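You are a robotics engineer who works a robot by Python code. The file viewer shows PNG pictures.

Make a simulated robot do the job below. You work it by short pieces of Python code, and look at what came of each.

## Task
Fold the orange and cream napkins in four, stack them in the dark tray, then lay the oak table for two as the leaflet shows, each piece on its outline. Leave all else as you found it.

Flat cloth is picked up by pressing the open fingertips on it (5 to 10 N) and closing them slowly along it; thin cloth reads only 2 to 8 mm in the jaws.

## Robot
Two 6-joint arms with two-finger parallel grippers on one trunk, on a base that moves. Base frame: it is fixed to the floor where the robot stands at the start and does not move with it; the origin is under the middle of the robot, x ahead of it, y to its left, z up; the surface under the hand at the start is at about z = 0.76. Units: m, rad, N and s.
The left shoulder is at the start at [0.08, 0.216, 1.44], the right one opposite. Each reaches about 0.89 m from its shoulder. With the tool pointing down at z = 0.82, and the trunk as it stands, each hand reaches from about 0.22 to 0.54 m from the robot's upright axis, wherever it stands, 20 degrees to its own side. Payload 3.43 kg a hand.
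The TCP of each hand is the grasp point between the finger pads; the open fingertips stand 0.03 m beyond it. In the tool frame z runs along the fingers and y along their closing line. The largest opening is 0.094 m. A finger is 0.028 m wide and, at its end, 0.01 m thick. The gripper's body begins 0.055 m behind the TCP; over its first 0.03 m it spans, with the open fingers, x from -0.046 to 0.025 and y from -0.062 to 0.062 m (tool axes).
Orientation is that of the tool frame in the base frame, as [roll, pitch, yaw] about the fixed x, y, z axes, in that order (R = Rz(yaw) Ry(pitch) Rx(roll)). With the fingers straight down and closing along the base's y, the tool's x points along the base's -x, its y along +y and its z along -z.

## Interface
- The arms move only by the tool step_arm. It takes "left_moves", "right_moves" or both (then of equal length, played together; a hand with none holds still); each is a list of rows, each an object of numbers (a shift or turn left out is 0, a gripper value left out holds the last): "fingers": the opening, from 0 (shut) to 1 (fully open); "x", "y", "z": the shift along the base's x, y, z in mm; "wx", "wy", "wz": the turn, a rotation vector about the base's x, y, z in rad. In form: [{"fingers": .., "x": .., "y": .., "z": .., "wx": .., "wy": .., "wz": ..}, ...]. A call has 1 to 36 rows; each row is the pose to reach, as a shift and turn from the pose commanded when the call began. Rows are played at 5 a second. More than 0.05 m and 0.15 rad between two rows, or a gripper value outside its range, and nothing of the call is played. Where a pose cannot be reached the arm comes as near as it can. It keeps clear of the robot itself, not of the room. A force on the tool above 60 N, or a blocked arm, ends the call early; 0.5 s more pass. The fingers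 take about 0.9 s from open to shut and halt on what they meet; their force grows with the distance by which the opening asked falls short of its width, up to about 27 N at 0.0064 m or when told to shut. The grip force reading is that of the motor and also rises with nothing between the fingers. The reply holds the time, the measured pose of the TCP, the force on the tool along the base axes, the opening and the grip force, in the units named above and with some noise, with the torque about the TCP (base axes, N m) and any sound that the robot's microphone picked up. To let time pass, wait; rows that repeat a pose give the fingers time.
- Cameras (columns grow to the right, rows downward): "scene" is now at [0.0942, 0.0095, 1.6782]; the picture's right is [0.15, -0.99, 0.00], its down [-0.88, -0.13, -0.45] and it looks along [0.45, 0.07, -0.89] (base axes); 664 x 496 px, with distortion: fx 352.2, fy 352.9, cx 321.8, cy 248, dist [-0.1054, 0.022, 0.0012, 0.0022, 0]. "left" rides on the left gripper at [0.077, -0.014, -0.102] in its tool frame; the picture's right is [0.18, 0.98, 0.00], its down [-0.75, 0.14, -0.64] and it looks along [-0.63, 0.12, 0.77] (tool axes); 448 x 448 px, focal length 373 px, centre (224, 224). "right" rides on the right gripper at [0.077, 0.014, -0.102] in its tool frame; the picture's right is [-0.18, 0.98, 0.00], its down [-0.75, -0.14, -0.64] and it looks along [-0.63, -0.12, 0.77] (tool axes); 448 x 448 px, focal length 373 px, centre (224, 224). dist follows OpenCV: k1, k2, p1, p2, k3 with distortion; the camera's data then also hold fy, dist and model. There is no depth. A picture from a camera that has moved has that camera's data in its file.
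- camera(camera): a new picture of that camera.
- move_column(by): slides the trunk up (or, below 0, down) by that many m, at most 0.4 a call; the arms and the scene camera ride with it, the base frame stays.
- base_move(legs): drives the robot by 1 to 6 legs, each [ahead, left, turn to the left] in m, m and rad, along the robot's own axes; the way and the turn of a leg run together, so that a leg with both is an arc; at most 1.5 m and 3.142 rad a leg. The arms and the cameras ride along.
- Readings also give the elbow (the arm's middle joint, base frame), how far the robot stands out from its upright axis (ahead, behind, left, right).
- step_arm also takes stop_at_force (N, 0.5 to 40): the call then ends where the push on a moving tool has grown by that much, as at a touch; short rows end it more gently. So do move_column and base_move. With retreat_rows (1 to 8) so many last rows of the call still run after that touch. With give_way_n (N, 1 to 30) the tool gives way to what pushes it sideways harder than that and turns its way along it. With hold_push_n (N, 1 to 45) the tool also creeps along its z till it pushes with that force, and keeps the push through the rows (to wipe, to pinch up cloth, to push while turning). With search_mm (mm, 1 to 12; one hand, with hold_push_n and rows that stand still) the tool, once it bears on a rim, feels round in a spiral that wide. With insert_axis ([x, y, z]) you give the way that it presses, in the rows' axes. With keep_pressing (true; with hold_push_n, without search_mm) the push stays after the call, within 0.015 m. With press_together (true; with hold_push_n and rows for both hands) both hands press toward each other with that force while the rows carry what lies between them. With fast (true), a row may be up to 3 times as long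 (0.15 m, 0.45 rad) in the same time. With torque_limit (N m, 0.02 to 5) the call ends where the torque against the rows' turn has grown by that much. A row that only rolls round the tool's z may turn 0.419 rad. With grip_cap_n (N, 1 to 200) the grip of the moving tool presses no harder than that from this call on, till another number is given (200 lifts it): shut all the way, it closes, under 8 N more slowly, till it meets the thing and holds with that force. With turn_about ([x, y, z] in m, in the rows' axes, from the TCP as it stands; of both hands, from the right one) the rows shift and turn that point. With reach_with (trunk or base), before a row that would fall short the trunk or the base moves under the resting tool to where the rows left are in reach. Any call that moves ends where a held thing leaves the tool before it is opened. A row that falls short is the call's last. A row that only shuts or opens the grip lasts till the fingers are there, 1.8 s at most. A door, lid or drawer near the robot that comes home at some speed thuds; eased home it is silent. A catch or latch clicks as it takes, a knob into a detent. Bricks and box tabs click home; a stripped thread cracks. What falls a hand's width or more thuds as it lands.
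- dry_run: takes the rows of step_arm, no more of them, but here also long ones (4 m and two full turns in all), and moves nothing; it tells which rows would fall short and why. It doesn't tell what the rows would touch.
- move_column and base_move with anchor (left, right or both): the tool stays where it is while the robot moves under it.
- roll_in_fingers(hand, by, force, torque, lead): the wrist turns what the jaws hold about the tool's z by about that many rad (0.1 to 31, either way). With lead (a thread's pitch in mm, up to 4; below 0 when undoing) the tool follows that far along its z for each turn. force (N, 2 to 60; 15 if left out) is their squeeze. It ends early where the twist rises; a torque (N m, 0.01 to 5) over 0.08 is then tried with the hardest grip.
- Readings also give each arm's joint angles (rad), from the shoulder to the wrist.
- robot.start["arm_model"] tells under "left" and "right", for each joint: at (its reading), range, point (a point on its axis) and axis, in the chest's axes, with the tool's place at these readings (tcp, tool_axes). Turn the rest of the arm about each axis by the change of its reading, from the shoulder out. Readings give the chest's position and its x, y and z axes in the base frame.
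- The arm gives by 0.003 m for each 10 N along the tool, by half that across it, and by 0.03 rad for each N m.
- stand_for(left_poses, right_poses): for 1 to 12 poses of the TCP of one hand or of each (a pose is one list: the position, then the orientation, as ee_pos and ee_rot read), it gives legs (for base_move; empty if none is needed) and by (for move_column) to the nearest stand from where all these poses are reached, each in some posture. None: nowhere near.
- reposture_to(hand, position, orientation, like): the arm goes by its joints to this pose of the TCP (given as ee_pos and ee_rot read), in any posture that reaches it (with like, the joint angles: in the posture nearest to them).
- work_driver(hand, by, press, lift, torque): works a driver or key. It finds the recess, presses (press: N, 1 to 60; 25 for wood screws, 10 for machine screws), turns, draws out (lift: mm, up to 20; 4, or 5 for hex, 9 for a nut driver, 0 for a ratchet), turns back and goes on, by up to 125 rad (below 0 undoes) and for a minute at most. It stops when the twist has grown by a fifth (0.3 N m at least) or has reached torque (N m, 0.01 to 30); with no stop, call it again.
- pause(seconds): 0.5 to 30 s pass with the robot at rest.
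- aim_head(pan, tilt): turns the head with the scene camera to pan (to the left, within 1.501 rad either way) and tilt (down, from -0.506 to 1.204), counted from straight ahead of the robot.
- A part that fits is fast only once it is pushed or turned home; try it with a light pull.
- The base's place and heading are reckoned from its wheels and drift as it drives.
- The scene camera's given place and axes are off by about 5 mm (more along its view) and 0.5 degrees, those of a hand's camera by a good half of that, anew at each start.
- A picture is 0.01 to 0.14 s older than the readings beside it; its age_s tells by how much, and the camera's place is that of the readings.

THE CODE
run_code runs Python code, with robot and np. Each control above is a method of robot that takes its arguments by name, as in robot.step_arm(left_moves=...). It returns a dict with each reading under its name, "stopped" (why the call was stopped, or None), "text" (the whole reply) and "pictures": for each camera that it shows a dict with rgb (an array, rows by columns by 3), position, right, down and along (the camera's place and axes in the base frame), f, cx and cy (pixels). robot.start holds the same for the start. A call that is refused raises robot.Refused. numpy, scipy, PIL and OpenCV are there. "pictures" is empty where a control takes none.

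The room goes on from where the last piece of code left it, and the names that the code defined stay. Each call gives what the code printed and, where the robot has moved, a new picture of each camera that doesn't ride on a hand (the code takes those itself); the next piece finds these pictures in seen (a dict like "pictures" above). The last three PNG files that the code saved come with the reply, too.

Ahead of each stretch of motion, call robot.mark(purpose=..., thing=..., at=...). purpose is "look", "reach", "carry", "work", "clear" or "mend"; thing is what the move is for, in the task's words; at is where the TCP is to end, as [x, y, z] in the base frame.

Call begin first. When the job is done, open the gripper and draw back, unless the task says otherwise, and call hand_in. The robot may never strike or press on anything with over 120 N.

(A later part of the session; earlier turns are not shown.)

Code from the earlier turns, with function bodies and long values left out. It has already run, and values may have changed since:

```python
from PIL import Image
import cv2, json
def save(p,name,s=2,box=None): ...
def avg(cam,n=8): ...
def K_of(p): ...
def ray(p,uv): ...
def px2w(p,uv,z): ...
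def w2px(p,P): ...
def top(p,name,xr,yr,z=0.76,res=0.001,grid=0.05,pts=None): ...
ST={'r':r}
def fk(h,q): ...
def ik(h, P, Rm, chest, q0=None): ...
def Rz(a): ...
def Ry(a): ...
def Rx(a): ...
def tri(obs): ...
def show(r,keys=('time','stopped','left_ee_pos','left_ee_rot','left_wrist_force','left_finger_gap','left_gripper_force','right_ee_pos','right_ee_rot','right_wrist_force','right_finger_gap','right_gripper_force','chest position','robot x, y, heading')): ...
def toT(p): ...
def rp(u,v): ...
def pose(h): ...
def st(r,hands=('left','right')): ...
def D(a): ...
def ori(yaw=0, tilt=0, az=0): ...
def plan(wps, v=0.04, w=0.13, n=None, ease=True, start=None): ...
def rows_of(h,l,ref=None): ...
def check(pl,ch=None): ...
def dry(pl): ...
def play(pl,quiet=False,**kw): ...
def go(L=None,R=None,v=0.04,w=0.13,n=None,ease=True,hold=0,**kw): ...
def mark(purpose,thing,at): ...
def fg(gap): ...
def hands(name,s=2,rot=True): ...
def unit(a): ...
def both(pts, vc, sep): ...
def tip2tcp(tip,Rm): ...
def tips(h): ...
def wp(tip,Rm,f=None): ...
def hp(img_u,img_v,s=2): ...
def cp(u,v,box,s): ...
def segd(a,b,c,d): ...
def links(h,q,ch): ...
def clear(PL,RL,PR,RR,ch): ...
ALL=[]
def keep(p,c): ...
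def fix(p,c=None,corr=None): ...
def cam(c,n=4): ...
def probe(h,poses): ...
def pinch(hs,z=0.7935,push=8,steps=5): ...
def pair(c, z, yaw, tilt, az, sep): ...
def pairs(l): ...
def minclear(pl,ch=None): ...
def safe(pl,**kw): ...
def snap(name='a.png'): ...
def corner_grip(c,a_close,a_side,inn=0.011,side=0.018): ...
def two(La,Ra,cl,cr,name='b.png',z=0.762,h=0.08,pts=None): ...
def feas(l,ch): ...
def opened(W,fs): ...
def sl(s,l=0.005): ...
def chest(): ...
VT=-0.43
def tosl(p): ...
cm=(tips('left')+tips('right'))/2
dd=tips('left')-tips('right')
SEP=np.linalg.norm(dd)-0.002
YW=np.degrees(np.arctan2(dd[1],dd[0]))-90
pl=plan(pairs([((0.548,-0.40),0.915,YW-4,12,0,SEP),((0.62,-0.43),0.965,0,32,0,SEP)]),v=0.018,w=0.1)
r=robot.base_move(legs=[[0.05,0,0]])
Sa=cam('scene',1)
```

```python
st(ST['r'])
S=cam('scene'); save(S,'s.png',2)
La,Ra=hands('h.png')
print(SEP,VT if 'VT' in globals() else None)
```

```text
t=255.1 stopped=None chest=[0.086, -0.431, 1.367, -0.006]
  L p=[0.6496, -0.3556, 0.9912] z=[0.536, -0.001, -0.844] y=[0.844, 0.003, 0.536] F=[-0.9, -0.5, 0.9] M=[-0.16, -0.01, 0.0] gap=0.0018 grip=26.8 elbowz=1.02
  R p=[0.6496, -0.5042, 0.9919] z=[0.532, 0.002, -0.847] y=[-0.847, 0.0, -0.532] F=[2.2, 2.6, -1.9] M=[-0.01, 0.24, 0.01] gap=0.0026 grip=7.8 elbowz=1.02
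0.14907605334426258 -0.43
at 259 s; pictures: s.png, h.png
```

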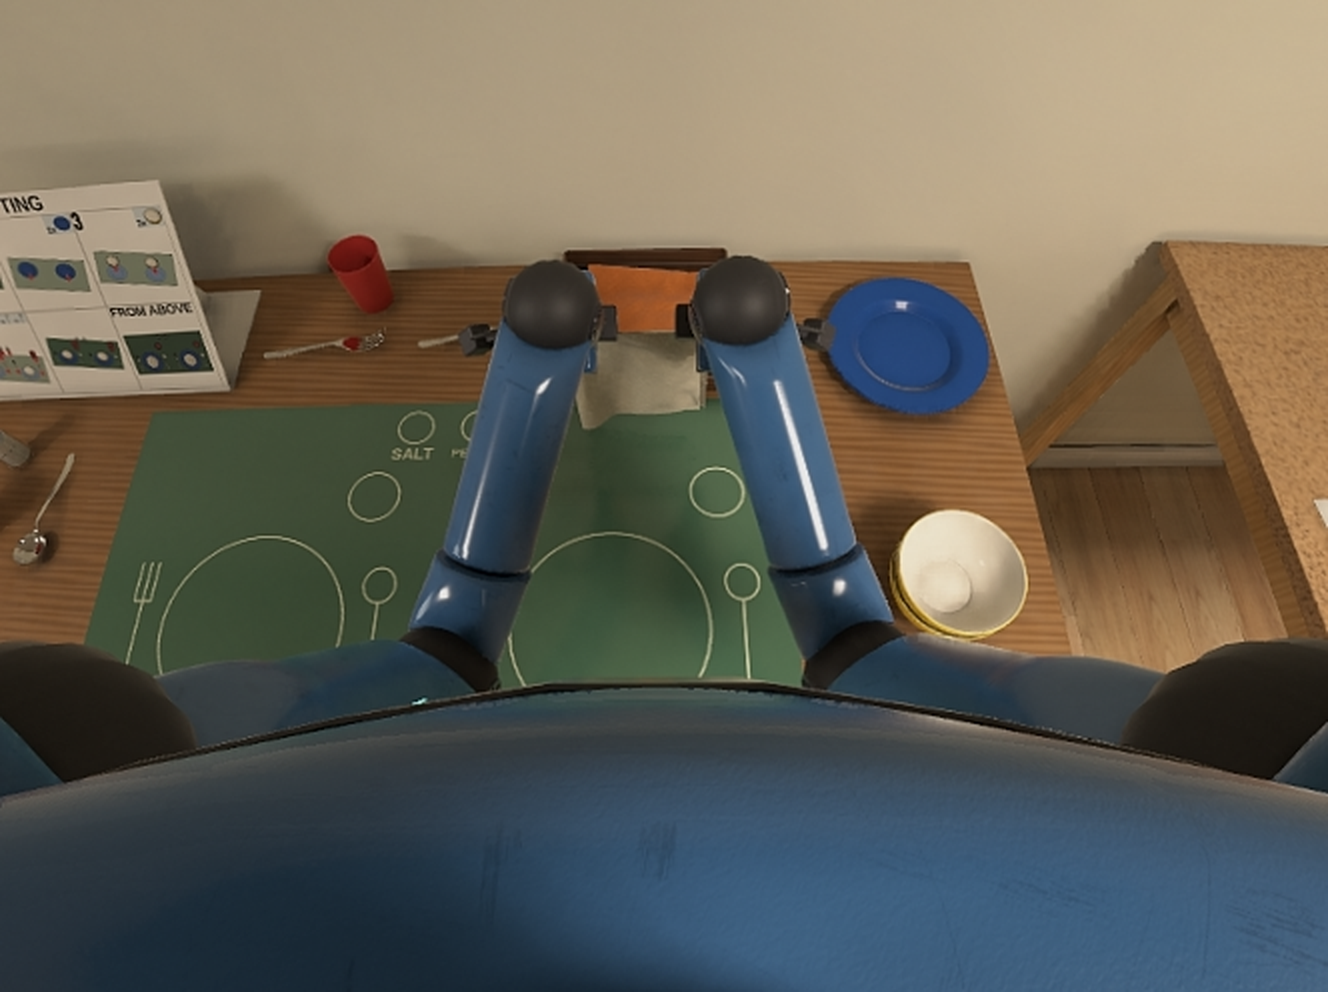

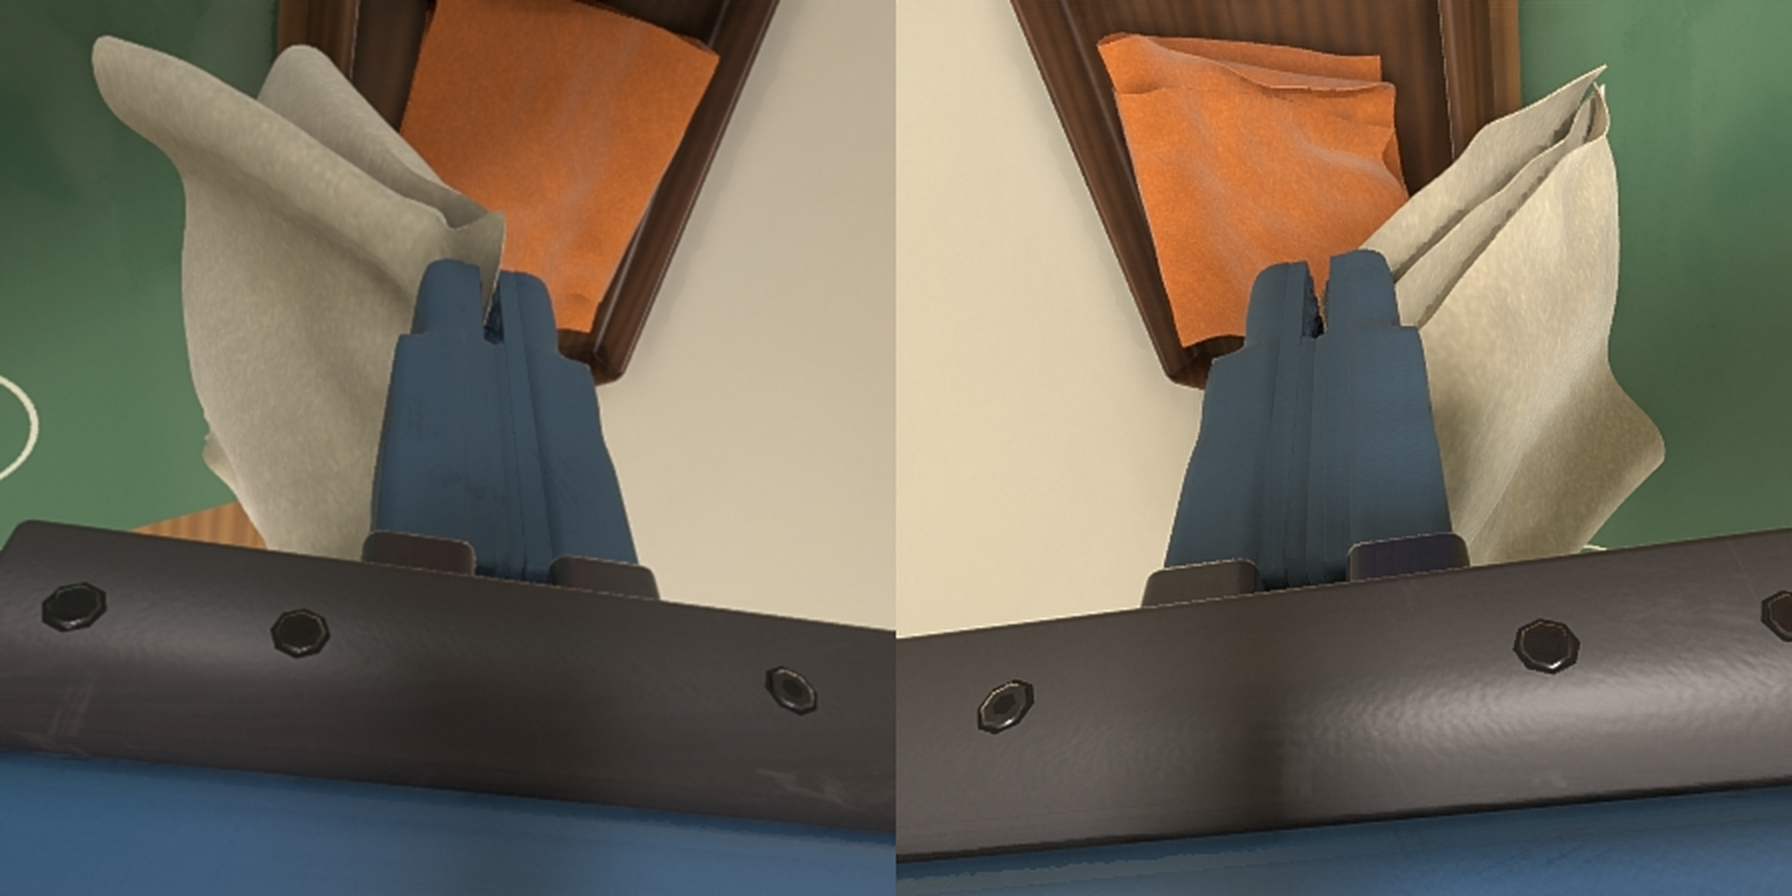

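```python
VT=-0.43
mark('carry','cream napkin',(0.885,VT,0.825))
r=safe(plan(pairs([((0.672,VT),0.93,0,35,0,SEP)]),v=0.02))
r=robot.move_column(by=-0.15,anchor='both'); st(r)
pl=plan(pairs([((0.74,VT),0.912,0,35,0,SEP),((0.80,VT),0.882,0,34,0,SEP),((0.86,VT),0.838,0,32,0,SEP),((0.897,VT),0.803,0,30,0,SEP)]),v=0.016)
r=safe(pl)
La,Ra=hands('h.png')
S=cam('scene'); save(S,'s.png',4,(230,90,430,260))
```

```text
t=260.3 stopped=None chest=[0.091, -0.431, 1.367, -0.006]
  L p=[0.6582, -0.3563, 0.9531] z=[0.569, 0.004, -0.822] y=[0.822, 0.0, 0.569] F=[-0.6, -1.3, 4.0] M=[-0.14, 0.12, 0.17] gap=0.0018 grip=27.2 elbowz=1.01
  R p=[0.6583, -0.5048, 0.9531] z=[0.567, 0.002, -0.824] y=[-0.824, 0.0, -0.567] F=[2.0, 2.6, 0.4] M=[-0.13, 0.35, -0.06] gap=0.0026 grip=7.7 elbowz=1.02
t=263.0 stopped=None chest=[0.091, -0.431, 1.219, -0.006]
  L p=[0.6581, -0.3559, 0.9543] z=[0.571, 0.001, -0.821] y=[0.821, 0.002, 0.571] F=[-0.6, -1.3, 2.7] M=[-0.15, 0.12, 0.03] gap=0.0018 grip=27.4 elbowz=0.90
  R p=[0.6583, -0.5043, 0.9541] z=[0.567, 0.002, -0.824] y=[-0.824, 0.0, -0.567] F=[0.4, 1.9, -0.5] M=[-0.11, -0.02, 0.03] gap=0.0026 grip=7.7 elbowz=0.90
t=267.1 stopped=None chest=[0.09, -0.431, 1.219, -0.006]
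  L p=[0.8817, -0.3549, 0.8275] z=[0.503, -0.005, -0.864] y=[0.864, 0.002, 0.503] F=[-2.3, -1.3, 1.6] M=[-0.23, -0.1, 0.08] gap=0.0018 grip=26.8 elbowz=1.02
  R p=[0.8818, -0.5047, 0.8281] z=[0.504, 0.001, -0.864] y=[-0.864, 0.003, -0.504] F=[-0.3, 3.0, -0.4] M=[-0.13, 0.09, 0.03] gap=0.0026 grip=7.5 elbowz=1.02
at 267 s; pictures: scene, h.png, s.png
```

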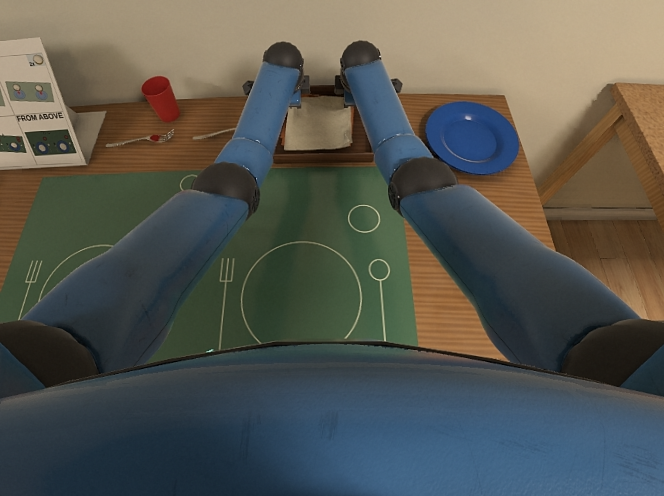

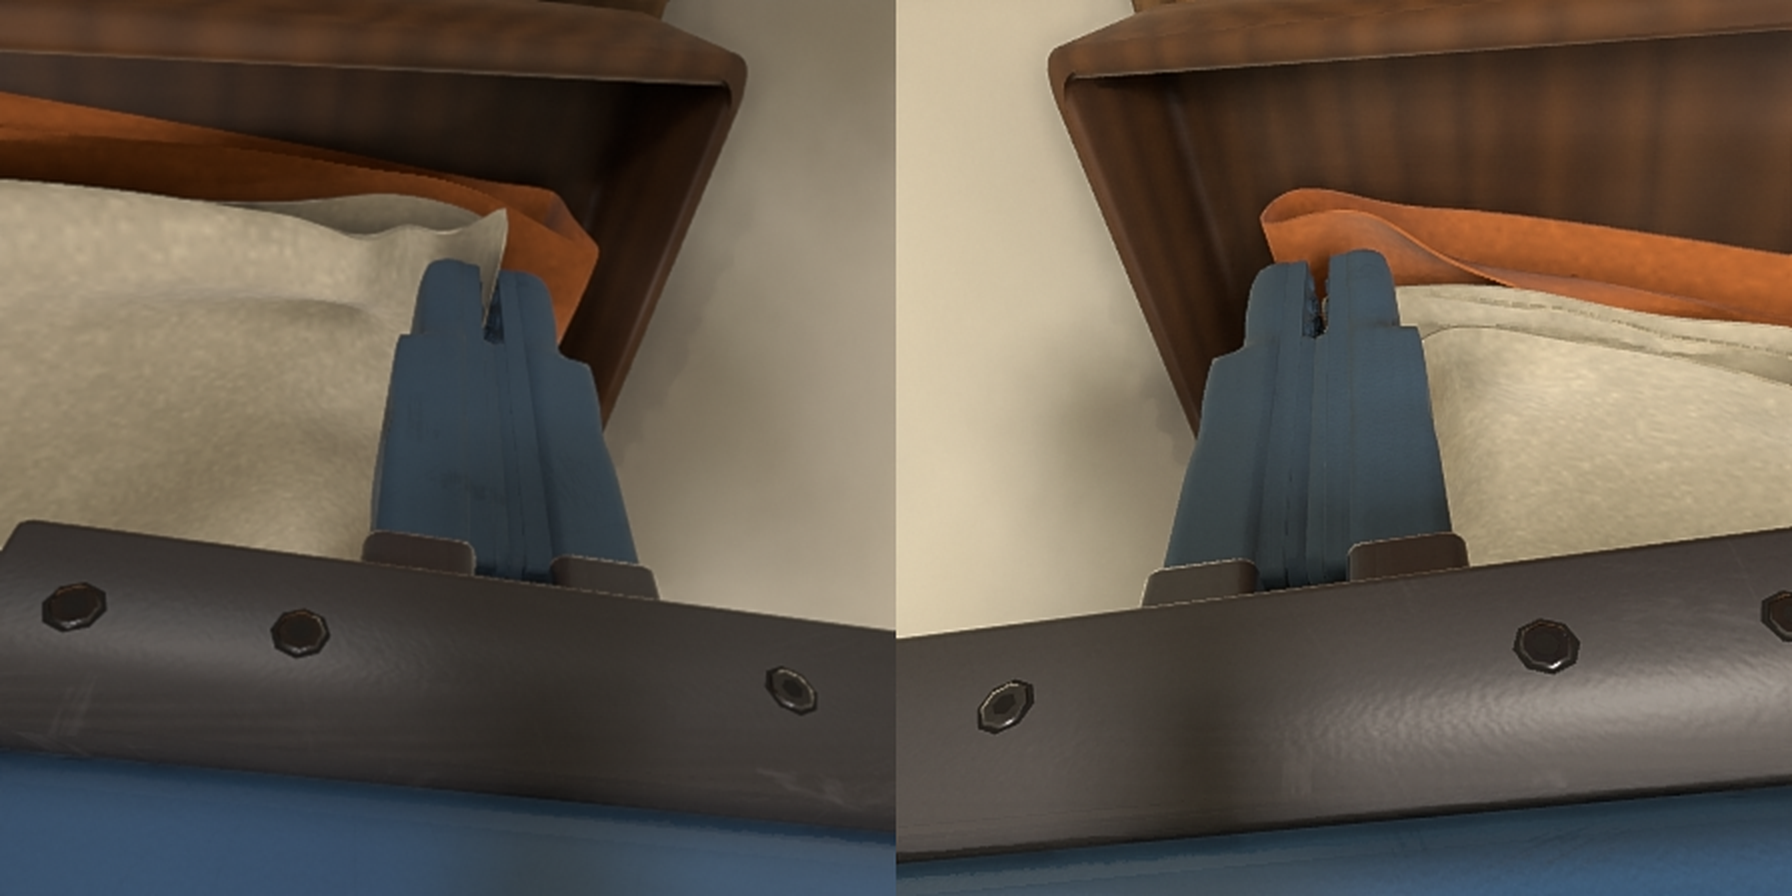

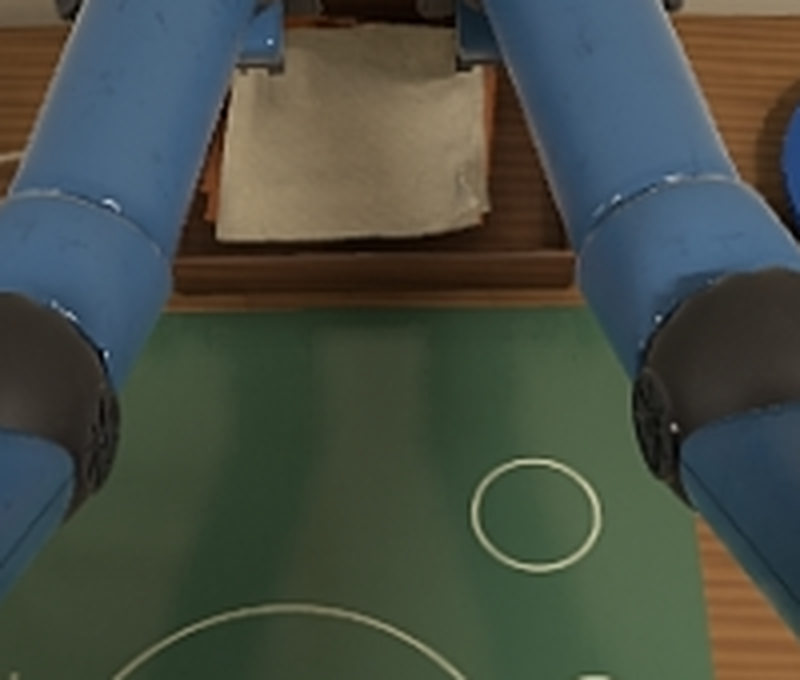

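```python
box=(230,90,430,260)
for n,(a,b),z in (('cream NL',(218,238),0.78),('cream NR',(484,222),0.78),('or NL',(206,220),0.772),('or NR',(489,212),0.772),('or FL',(300,17),0.78),('cream far mid',(380,27),0.795)):
    print(n,np.round(px2w(S,cp(a,b,box,4),z),3))
print('orange far L',np.round(px2w(La,hp(598,245),0.778),3),' far R',np.round(px2w(Ra,hp(1262,215),0.782),3))
top(S,'t.png',(0.68,1.0),(-0.62,-0.24),0.78,0.0005)
```

```text
cream NL [ 0.75  -0.335  0.78 ]
cream NR [ 0.761 -0.497  0.78 ]
or NL [ 0.771 -0.326  0.772]
or NR [ 0.776 -0.502  0.772]
or FL [ 0.939 -0.381  0.78 ]
cream far mid [ 0.913 -0.435  0.795]
orange far L [ 0.951 -0.353  0.778]  far R [ 0.925 -0.516  0.782]
at 267 s; pictures: t.png
```

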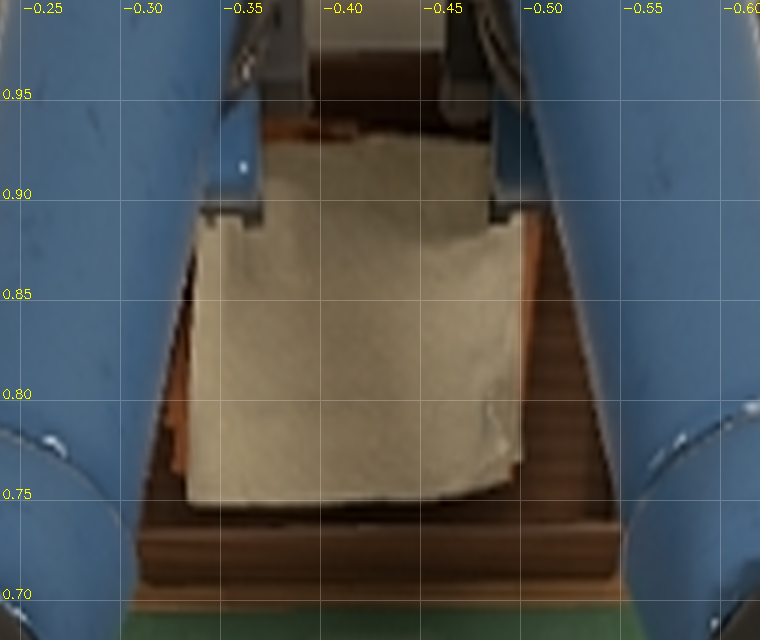

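```python
mark('carry','cream napkin',(0.896,VT,0.818))
r=safe(plan(pairs([((0.911,VT),0.793,0,30,0,SEP)]),v=0.008))
mark('clear','cream napkin',(0.836,VT,0.905))
W=opened(pairs([((0.912,VT),0.794,0,30,0,SEP),((0.921,VT),0.799,0,32,0,SEP),((0.925,VT),0.81,0,33,0,SEP),((0.92,VT),0.835,0,33,0,SEP)]),[fg(.016),fg(.024),fg(.026),fg(.028)])
r=safe(plan(W,v=0.005))
La,Ra=hands('h.png')
S=cam('scene'); save(S,'s.png',4,(230,60,430,230))
```

```text
t=268.6 stopped=None chest=[0.091, -0.431, 1.219, -0.006]
  L p=[0.8958, -0.3557, 0.819] z=[0.494, 0.001, -0.87] y=[0.87, -0.002, 0.494] F=[-2.4, -0.9, 2.8] M=[-0.19, -0.15, -0.08] gap=0.0018 grip=27.1 elbowz=1.05
  R p=[0.8959, -0.5047, 0.8193] z=[0.503, -0.007, -0.864] y=[-0.864, -0.002, -0.503] F=[-0.0, 2.7, -0.6] M=[-0.29, 0.18, 0.11] gap=0.0026 grip=7.3 elbowz=1.06
t=271.2 stopped=None chest=[0.091, -0.431, 1.217, -0.006]
  L p=[0.904, -0.3549, 0.8605] z=[0.544, 0.001, -0.839] y=[0.839, 0.001, 0.544] F=[-0.3, 0.1, 1.1] M=[-0.01, 0.17, 0.01] gap=0.0275 grip=0.2 elbowz=1.04
  R p=[0.9036, -0.5042, 0.8591] z=[0.54, 0.0, -0.842] y=[-0.842, -0.001, -0.54] F=[1.3, 1.5, -1.4] M=[-0.11, 0.02, -0.16] gap=0.0275 grip=0.1 elbowz=1.04
at 271 s; pictures: scene, h.png, s.png
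```

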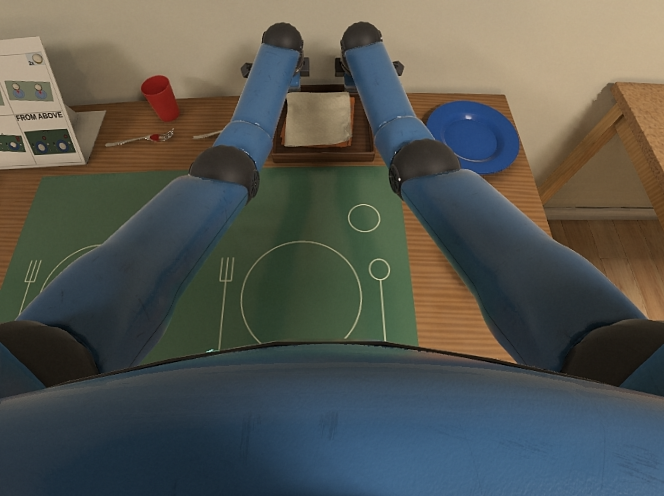

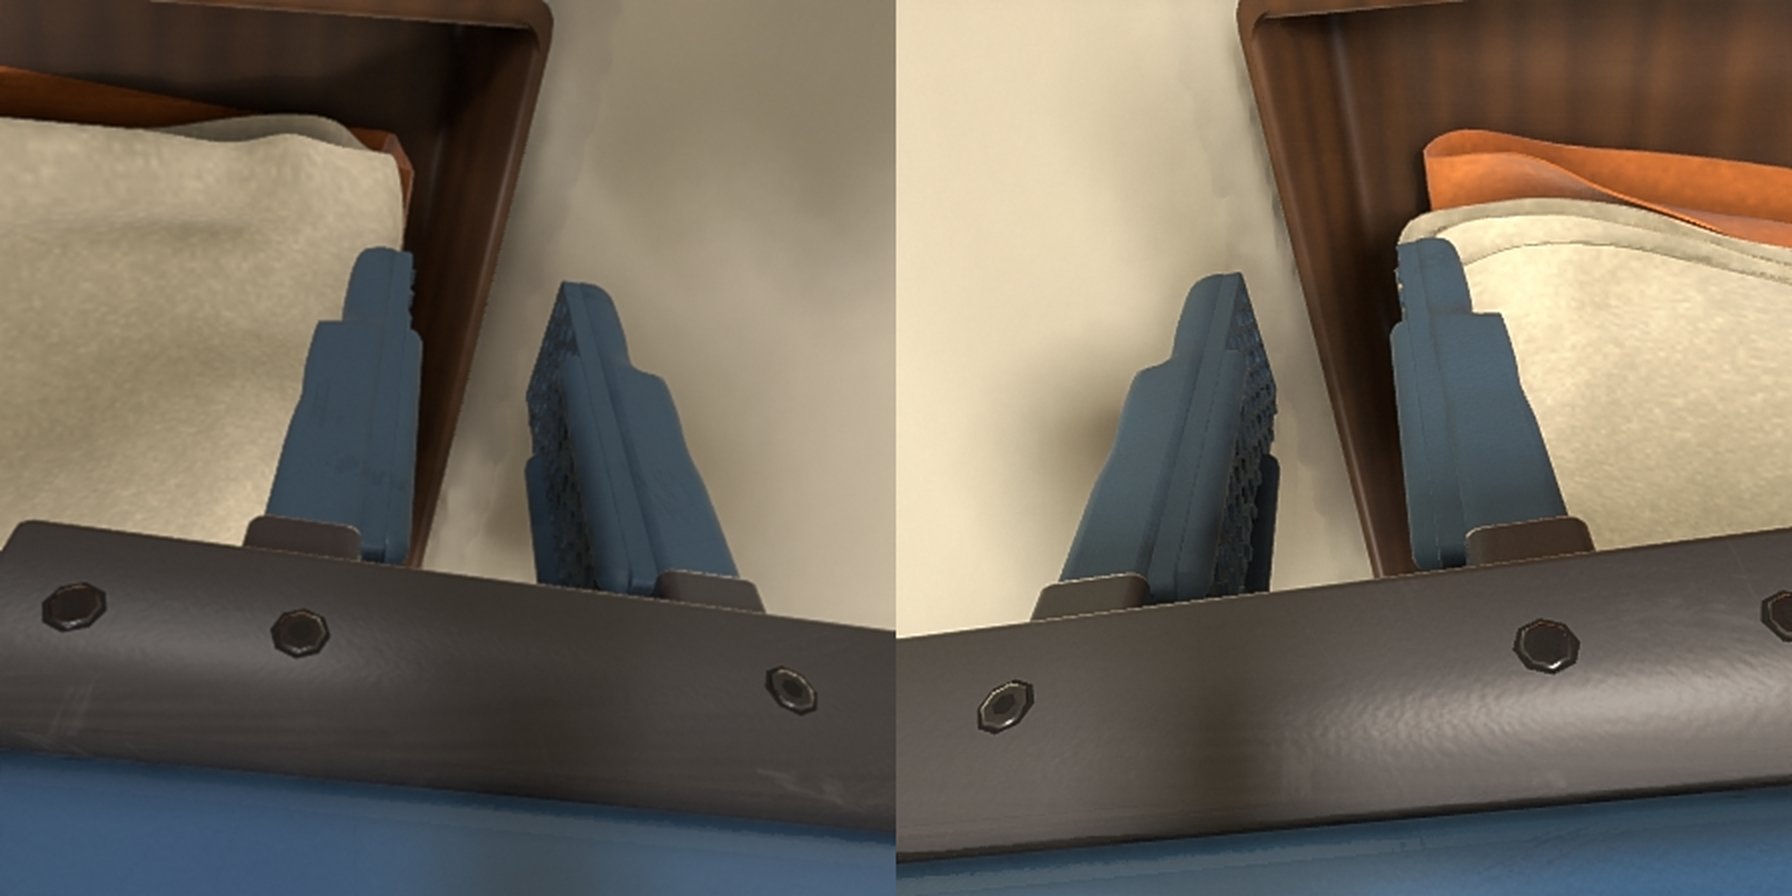

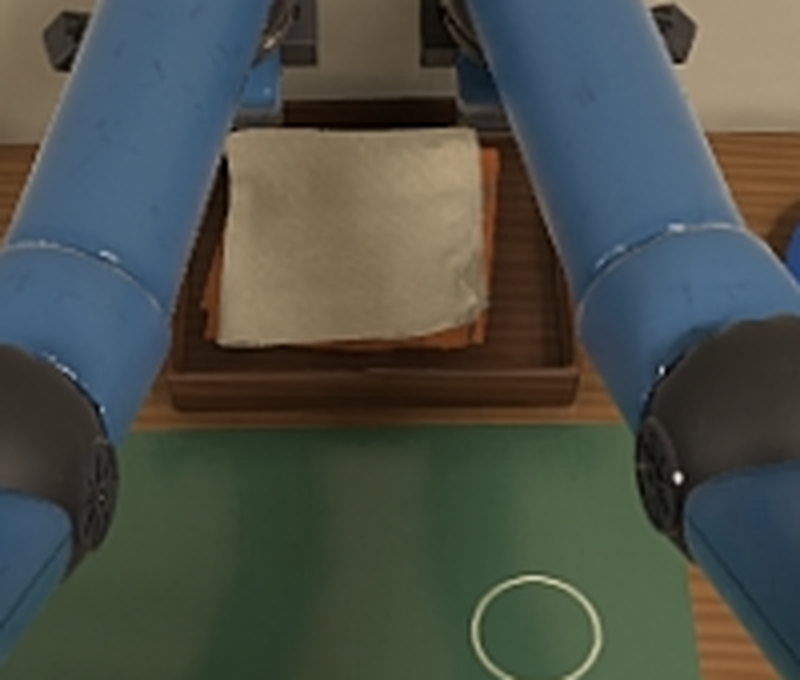

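```python
S=cam('scene',8); save(S,'s.png',9,(410,85,540,190))
print(S['position'])
print([ (i,np.round(p['position'],2).tolist()) for i,p in enumerate(ALL) if p['rgb'].shape[1]>500] if isinstance(ALL,list) else type(ALL))
```

```text
[ 0.18293234 -0.4236992   1.4533092 ]
[(12, [0.16, -0.0, 1.61]), (19, [0.16, -0.0, 1.61]), (22, [0.16, -0.0, 1.61]), (25, [0.16, -0.0, 1.61]), (28, [0.16, -0.0, 1.61]), (39, [0.16, -0.0, 1.61]), (42, [0.16, -0.0, 1.61]), (45, [0.16, -0.0, 1.61]), (48, [0.16, -0.0, 1.61]), (51, [0.16, -0.0, 1.61]), (58, [0.16, -0.0, 1.61]), (61, [0.16, -0.0, 1.61]), (64, [0.16, -0.0, 1.61]), (67, [0.16, -0.0, 1.61]), (72, [0.16, -0.0, 1.61]), (75, [0.16, -0.0, 1.61]), (76, [0.18, -0.43, 1.61]), (81, [0.18, -0.43, 1.46]), (84, [0.18, -0.43, 1.46]), (85, [0.18, -0.43, 1.46]), (96, [0.13, -0.43, 1.6]), (99, [0.13, -0.43, 1.6]), (102, [0.13, -0.43, 1.6]), (105, [0.13, -0.43, 1.6]), (108, [0.13, -0.43, 1.6]), (109, [0.13, -0.43, 1.6]), (112, [0.13, -0.43, 1.6]), (119, [0.13, -0.43, 1.6]), (122, [0.18, -0.43, 1.6]), (123, [0.18, -0.43, 1.6]), (128, [0.18, -0.43, 1.46]), (131, [0.18, -0.43, 1.45]), (132, [0.18, -0.43, 1.45])]
at 271 s; pictures: s.png
```

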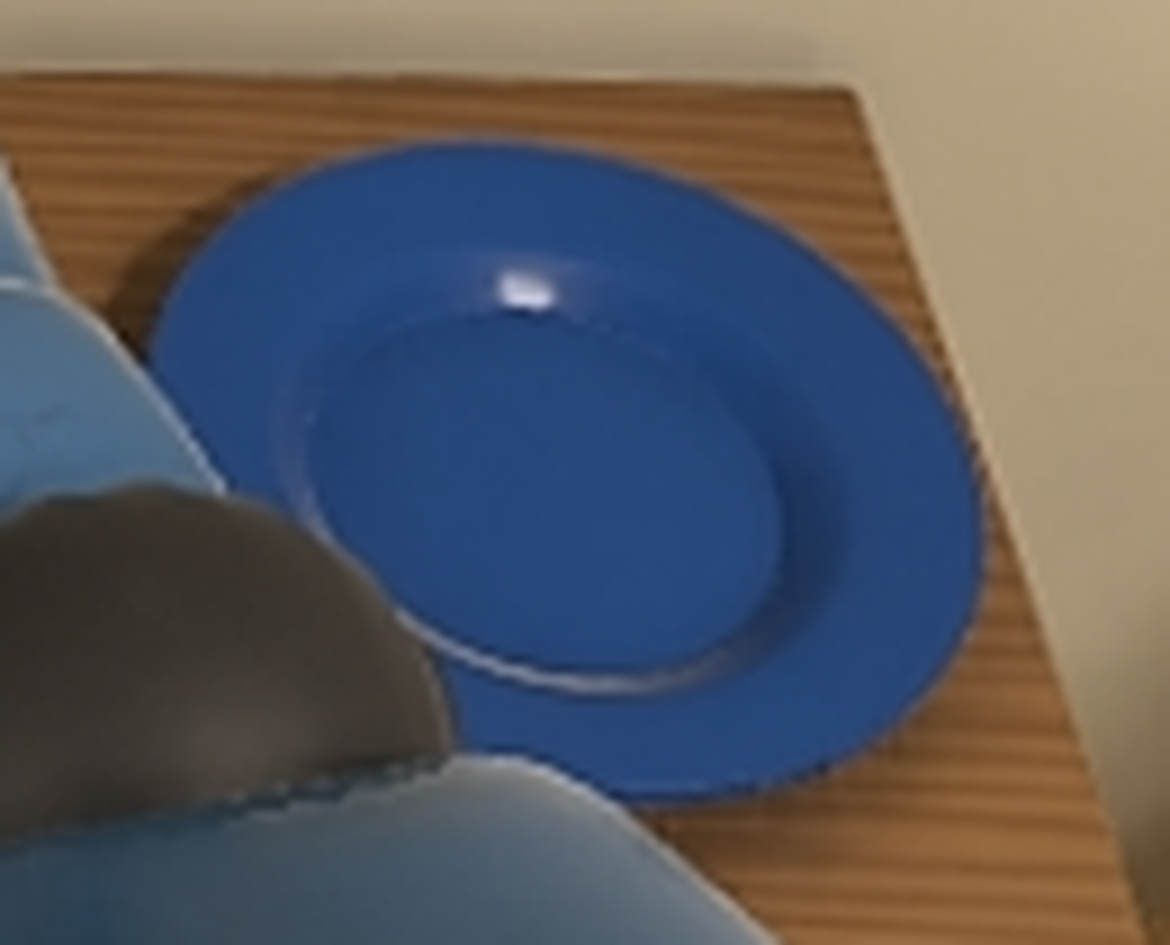

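```python
def crop_at(p,P,hw,s):
    c=w2px(p,np.array([P]))[0]; b=(int(c[0]-hw),int(c[1]-hw*0.8),int(c[0]+hw),int(c[1]+hw*0.8))
    im=Image.fromarray(p['rgb']).crop(b); return np.array(im.resize((int(im.width*s),int(im.height*s)),Image.LANCZOS)),b
ims=[]
for i in (12,75,85,123):
    im,b=crop_at(ALL[i],(0.79,-0.81,0.78),55,7); ims.append(cv2.resize(im,(770,616))); print(i,b)
Image.fromarray(np.vstack([np.hstack(ims[:2]),np.hstack(ims[2:])])).save('c.png')
save(ALL[12],'a.png',2)
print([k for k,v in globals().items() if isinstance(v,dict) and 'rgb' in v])
```

```text
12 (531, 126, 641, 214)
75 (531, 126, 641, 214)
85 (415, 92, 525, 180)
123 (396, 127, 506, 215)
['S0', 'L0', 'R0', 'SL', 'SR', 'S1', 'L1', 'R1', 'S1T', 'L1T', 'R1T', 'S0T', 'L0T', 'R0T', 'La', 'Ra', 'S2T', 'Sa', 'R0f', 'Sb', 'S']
at 271 s; pictures: c.png, a.png
```

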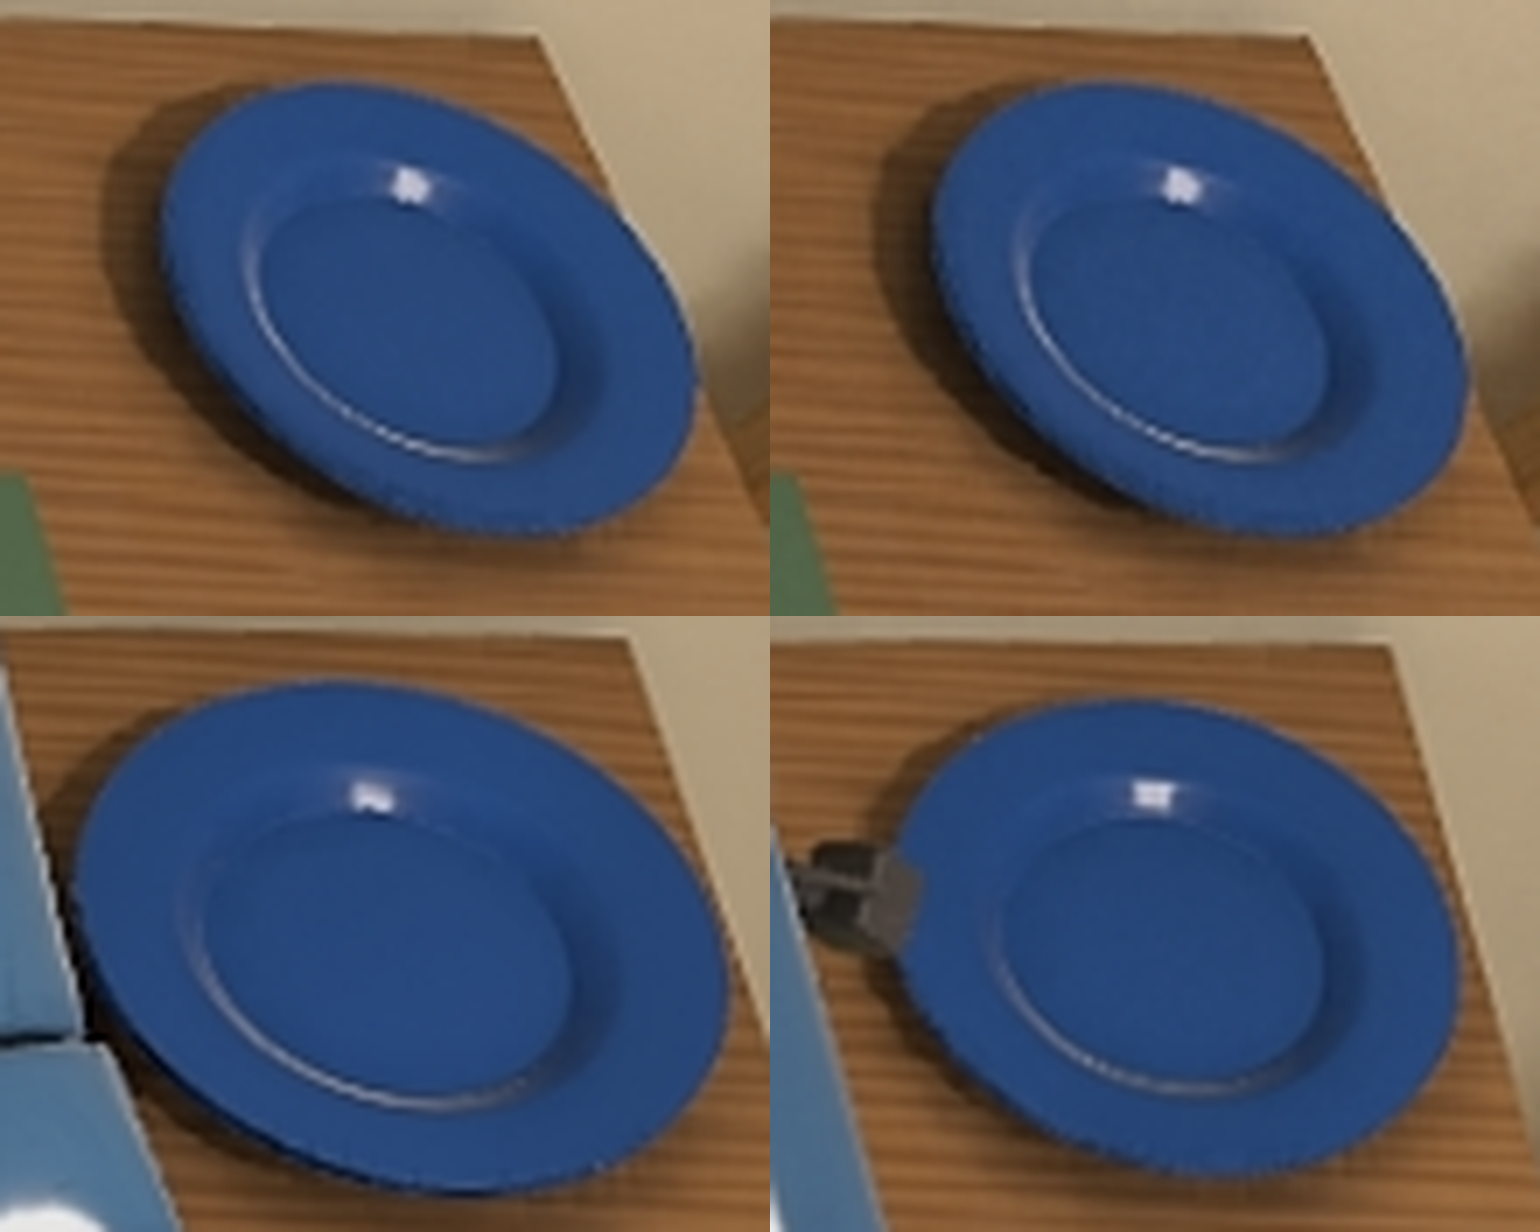

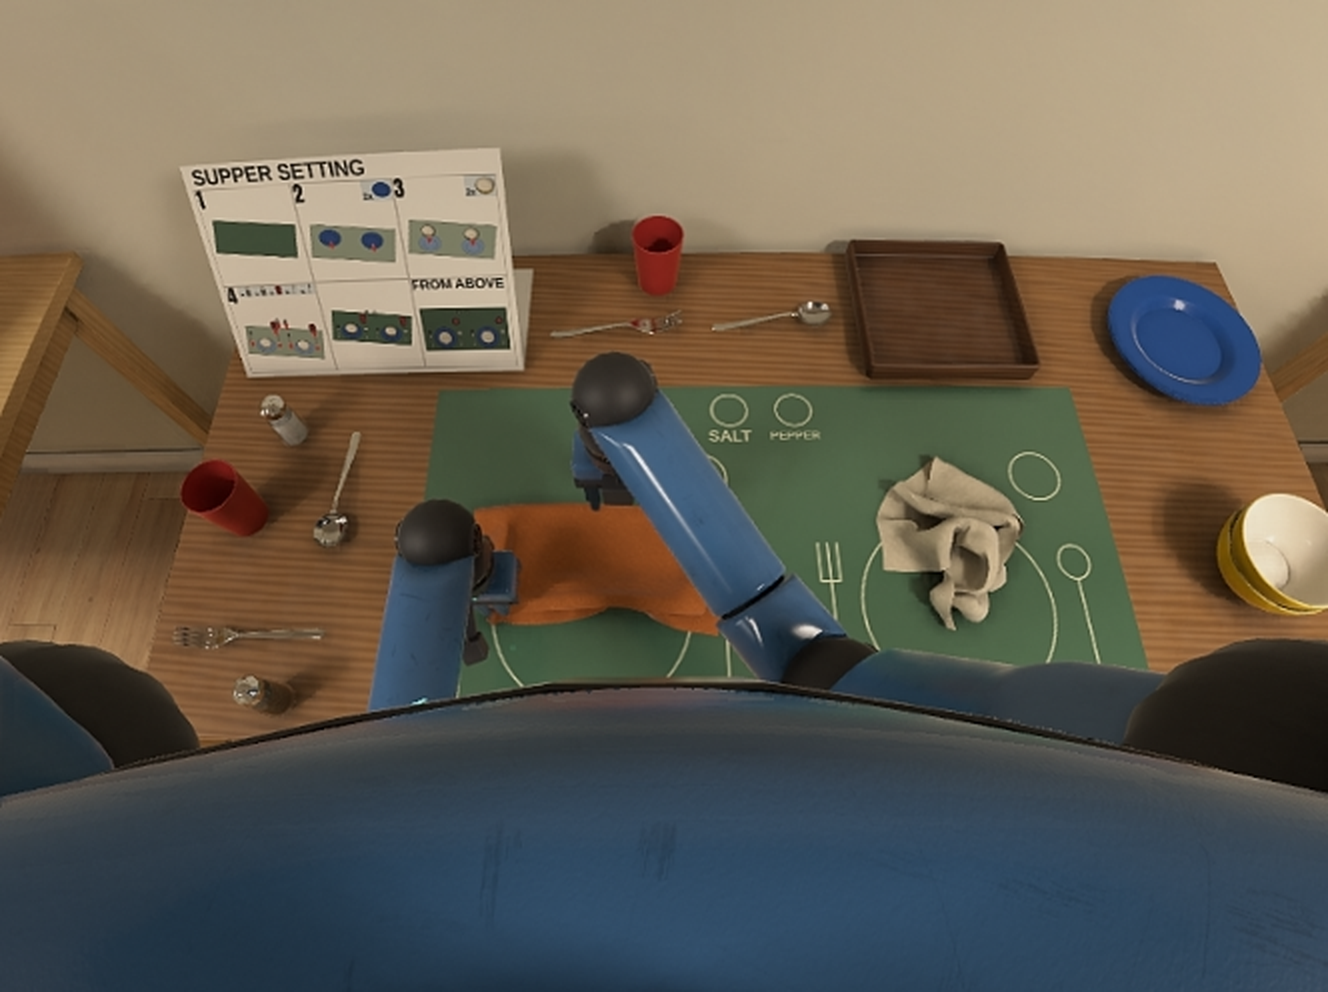

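```python
def views(P,marg=10):
    out=[]
    for i,p in enumerate(ALL):
        if p['rgb'].shape[1]>500: continue
        d=np.array(P)-p['position']
        if d@p['along']<=0.02: continue
        c=w2px(p,np.array([P]))[0]
        if marg<c[0]<448-marg and marg<c[1]<448-marg: out.append((i,np.round(c).tolist(),np.round(p['position'],2).tolist()))
    return out
print(views((0.79,-0.81,0.78),-30)); print(views((0.44,-0.80,0.8),-30))
for k in ('L0T','R0T','L1T','R1T','R0f'):
    p=globals()[k]; print(k,w2px(p,np.array([(0.79,-0.81,0.78)])),p['position'])
```

```text
[(17, [109.0, 372.0], [0.49, 0.14, 1.19]), (20, [109.0, 372.0], [0.49, 0.14, 1.19]), (29, [281.0, 325.0], [0.33, 0.21, 0.86]), (31, [281.0, 325.0], [0.33, 0.21, 0.86]), (33, [281.0, 325.0], [0.33, 0.21, 0.86]), (35, [281.0, 325.0], [0.33, 0.21, 0.86]), (38, [151.0, 460.0], [0.39, -0.03, 0.99]), (40, [198.0, 399.0], [0.41, 0.23, 1.12]), (41, [269.0, 341.0], [0.43, -0.03, 1.15]), (43, [111.0, 398.0], [0.54, 0.25, 1.2]), (44, [235.0, 360.0], [0.56, -0.04, 1.18]), (56, [278.0, 373.0], [0.67, 0.17, 1.2]), (73, [182.0, 411.0], [0.52, 0.15, 1.1]), (77, [200.0, 307.0], [0.54, -0.29, 1.1]), (82, [83.0, 446.0], [0.78, -0.26, 0.99]), (90, [22.0, 288.0], [0.35, -0.22, 0.86]), (92, [66.0, 255.0], [0.35, -0.21, 0.85]), (94, [232.0, 389.0], [0.43, -0.19, 0.97]), (97, [232.0, 273.0], [0.62, -0.24, 1.21]), (100, [232.0, 273.0], [0.62, -0.24, 1.21]), (110, [-15.0, 466.0], [0.41, -0.33, 0.95]), (117, [-11.0, 432.0], [0.4, -0.33, 0.96]), (120, [174.0, 331.0], [0.58, -0.28, 1.07]), (124, [174.0, 332.0], [0.59, -0.28, 1.07])]
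[(29, [162.0, 365.0], [0.33, 0.21, 0.86]), (31, [162.0, 365.0], [0.33, 0.21, 0.86]), (33, [161.0, 365.0], [0.33, 0.21, 0.86]), (35, [162.0, 365.0], [0.33, 0.21, 0.86]), (41, [140.0, 446.0], [0.43, -0.03, 1.15]), (94, [12.0, 412.0], [0.43, -0.19, 0.97]), (97, [94.0, 431.0], [0.62, -0.24, 1.21]), (100, [94.0, 431.0], [0.62, -0.24, 1.21]), (103, [349.0, 445.0], [0.48, -0.11, 0.99])]
L0T [[-491.65330604  316.32243061]] [0.45090205 0.12154506 1.0689    ]
R0T [[ 23.88749635 412.9513118 ]] [ 0.32244625 -0.20671046  1.0706    ]
L1T [[-966.51740351  178.5134144 ]] [0.40849831 0.22536347 1.0691    ]
R1T [[-162.16503727  376.43272877]] [ 0.36289871 -0.1239904   1.0704    ]
R0f [[ 22.35410281 412.38306569]] [ 0.32427223 -0.2045784   1.07124035]
at 271 s; pictures: none, as the robot has not moved
```

```python
ims=[]
for i in (29,90,92,77,97,120):
    im,b=crop_at(ALL[i],(0.79,-0.81,0.78),85,4); ims.append(cv2.resize(im,(680,544))); print(i,b)
Image.fromarray(np.vstack([np.hstack(ims[:3]),np.hstack(ims[3:])])).save('c.png')
```

```text
29 (195, 256, 365, 392)
90 (-62, 220, 107, 356)
92 (-19, 187, 150, 323)
77 (114, 238, 284, 374)
97 (147, 204, 317, 340)
120 (89, 263, 259, 399)
at 271 s; pictures: none, as the robot has not moved
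```

View c.png

```text
The path c.png is not an absolute path, it should start with `/`. Maybe you meant /c.png?
```

```python
import os; print(os.getcwd())
Image.fromarray(np.vstack([np.hstack(ims[:3]),np.hstack(ims[3:])])).resize((1800,960)).save('c2.png')
```

```text
/workdir/runs/start0
at 271 s; pictures: c2.png
```

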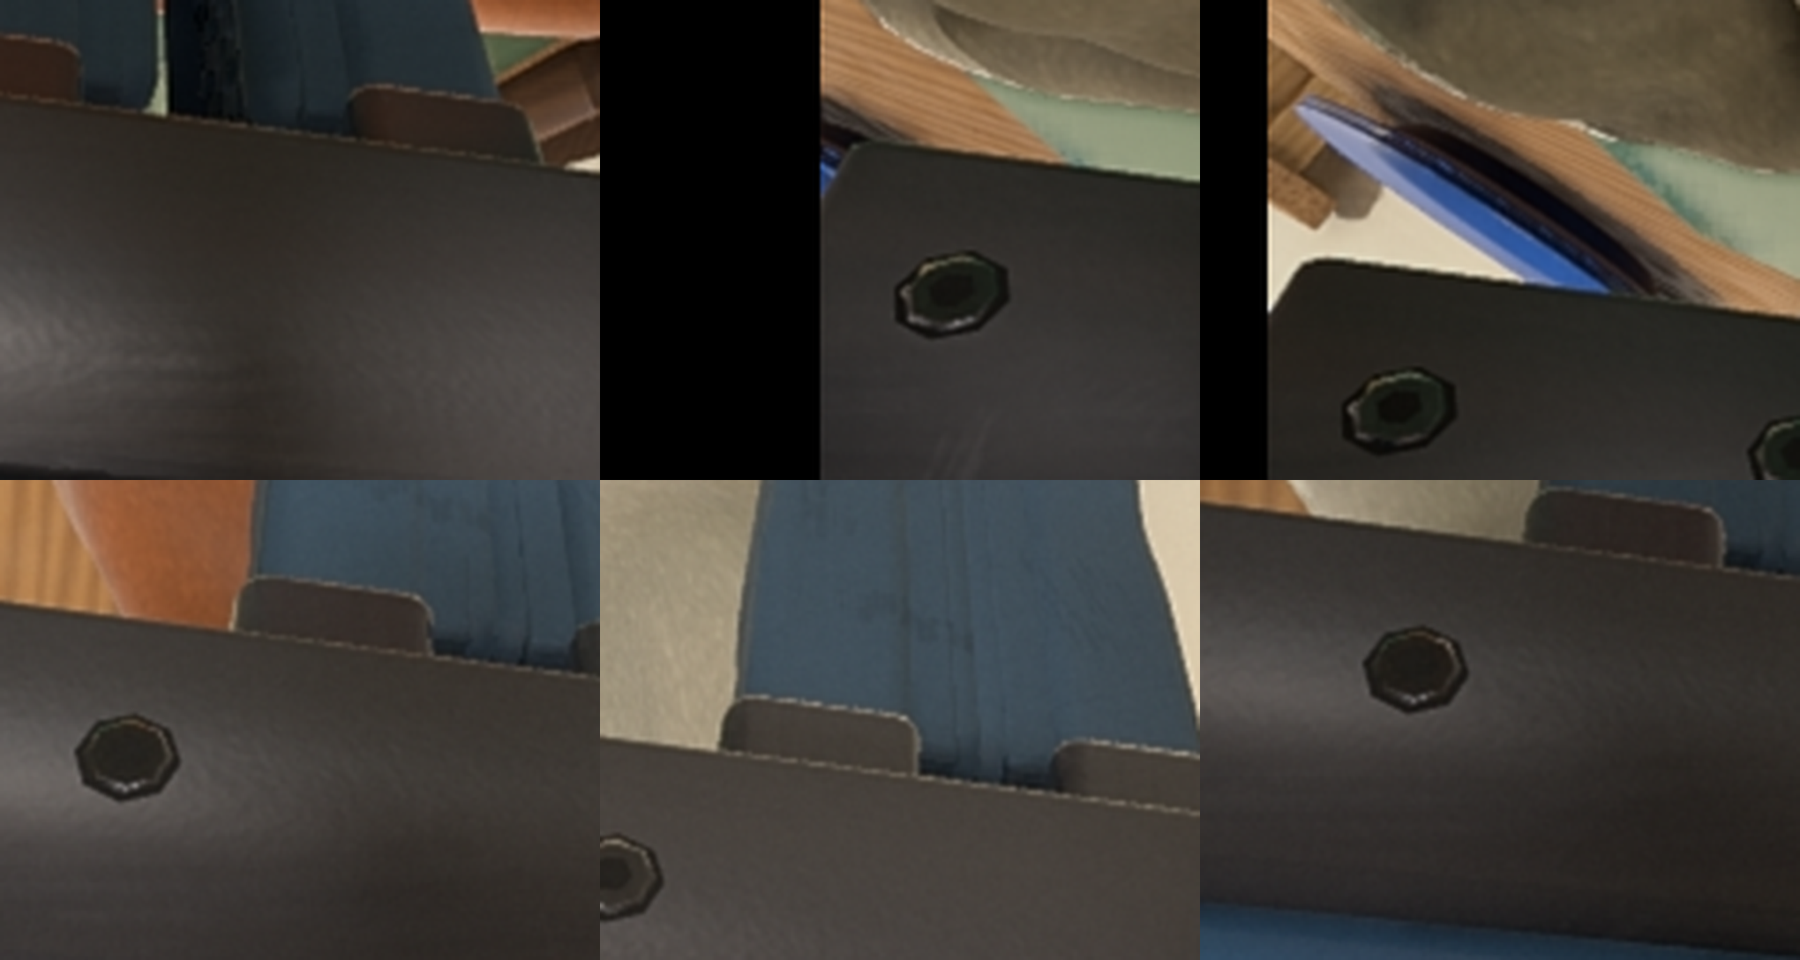

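```python
def side(p,P,hw=0.16,zr=(0.74,0.84),res=0.00025,gamma=0.55,grid=0.01):
    # view on the upright plane through P that faces the camera
    d=np.array(P)-p['position']; d[2]=0; d/=np.linalg.norm(d); e=np.array([d[1],-d[0],0])
    xs=np.arange(-hw,hw,res); zs=np.arange(zr[1],zr[0],-res); Z,X=np.meshgrid(zs,xs,indexing='ij')
    W=np.array([P[0],P[1],0])+X.ravel()[:,None]*e+Z.ravel()[:,None]*np.array([0,0,1.])
    uv=w2px(p,W).reshape(len(zs),len(xs),2).astype(np.float32)
    im=cv2.remap(p['rgb'],uv[...,0],uv[...,1],cv2.INTER_CUBIC); im=((im/255.)**gamma*255).astype(np.uint8).copy()
    for z in np.arange(np.ceil(zr[0]/grid)*grid,zr[1],grid):
        i=int((zr[1]-z)/res); cv2.line(im,(0,i),(30,i),(255,255,0),1); cv2.putText(im,'%.2f'%z,(32,i+4),0,0.4,(255,255,0),1)
    return im
im=side(ALL[92],(0.79,-0.81,0.78),zr=(0.72,0.84)); Image.fromarray(im).save('c3.png'); print(ALL[92]['position'])
```

```text
[ 0.34889825 -0.21100831  0.8464    ]
at 271 s; pictures: c3.png
```

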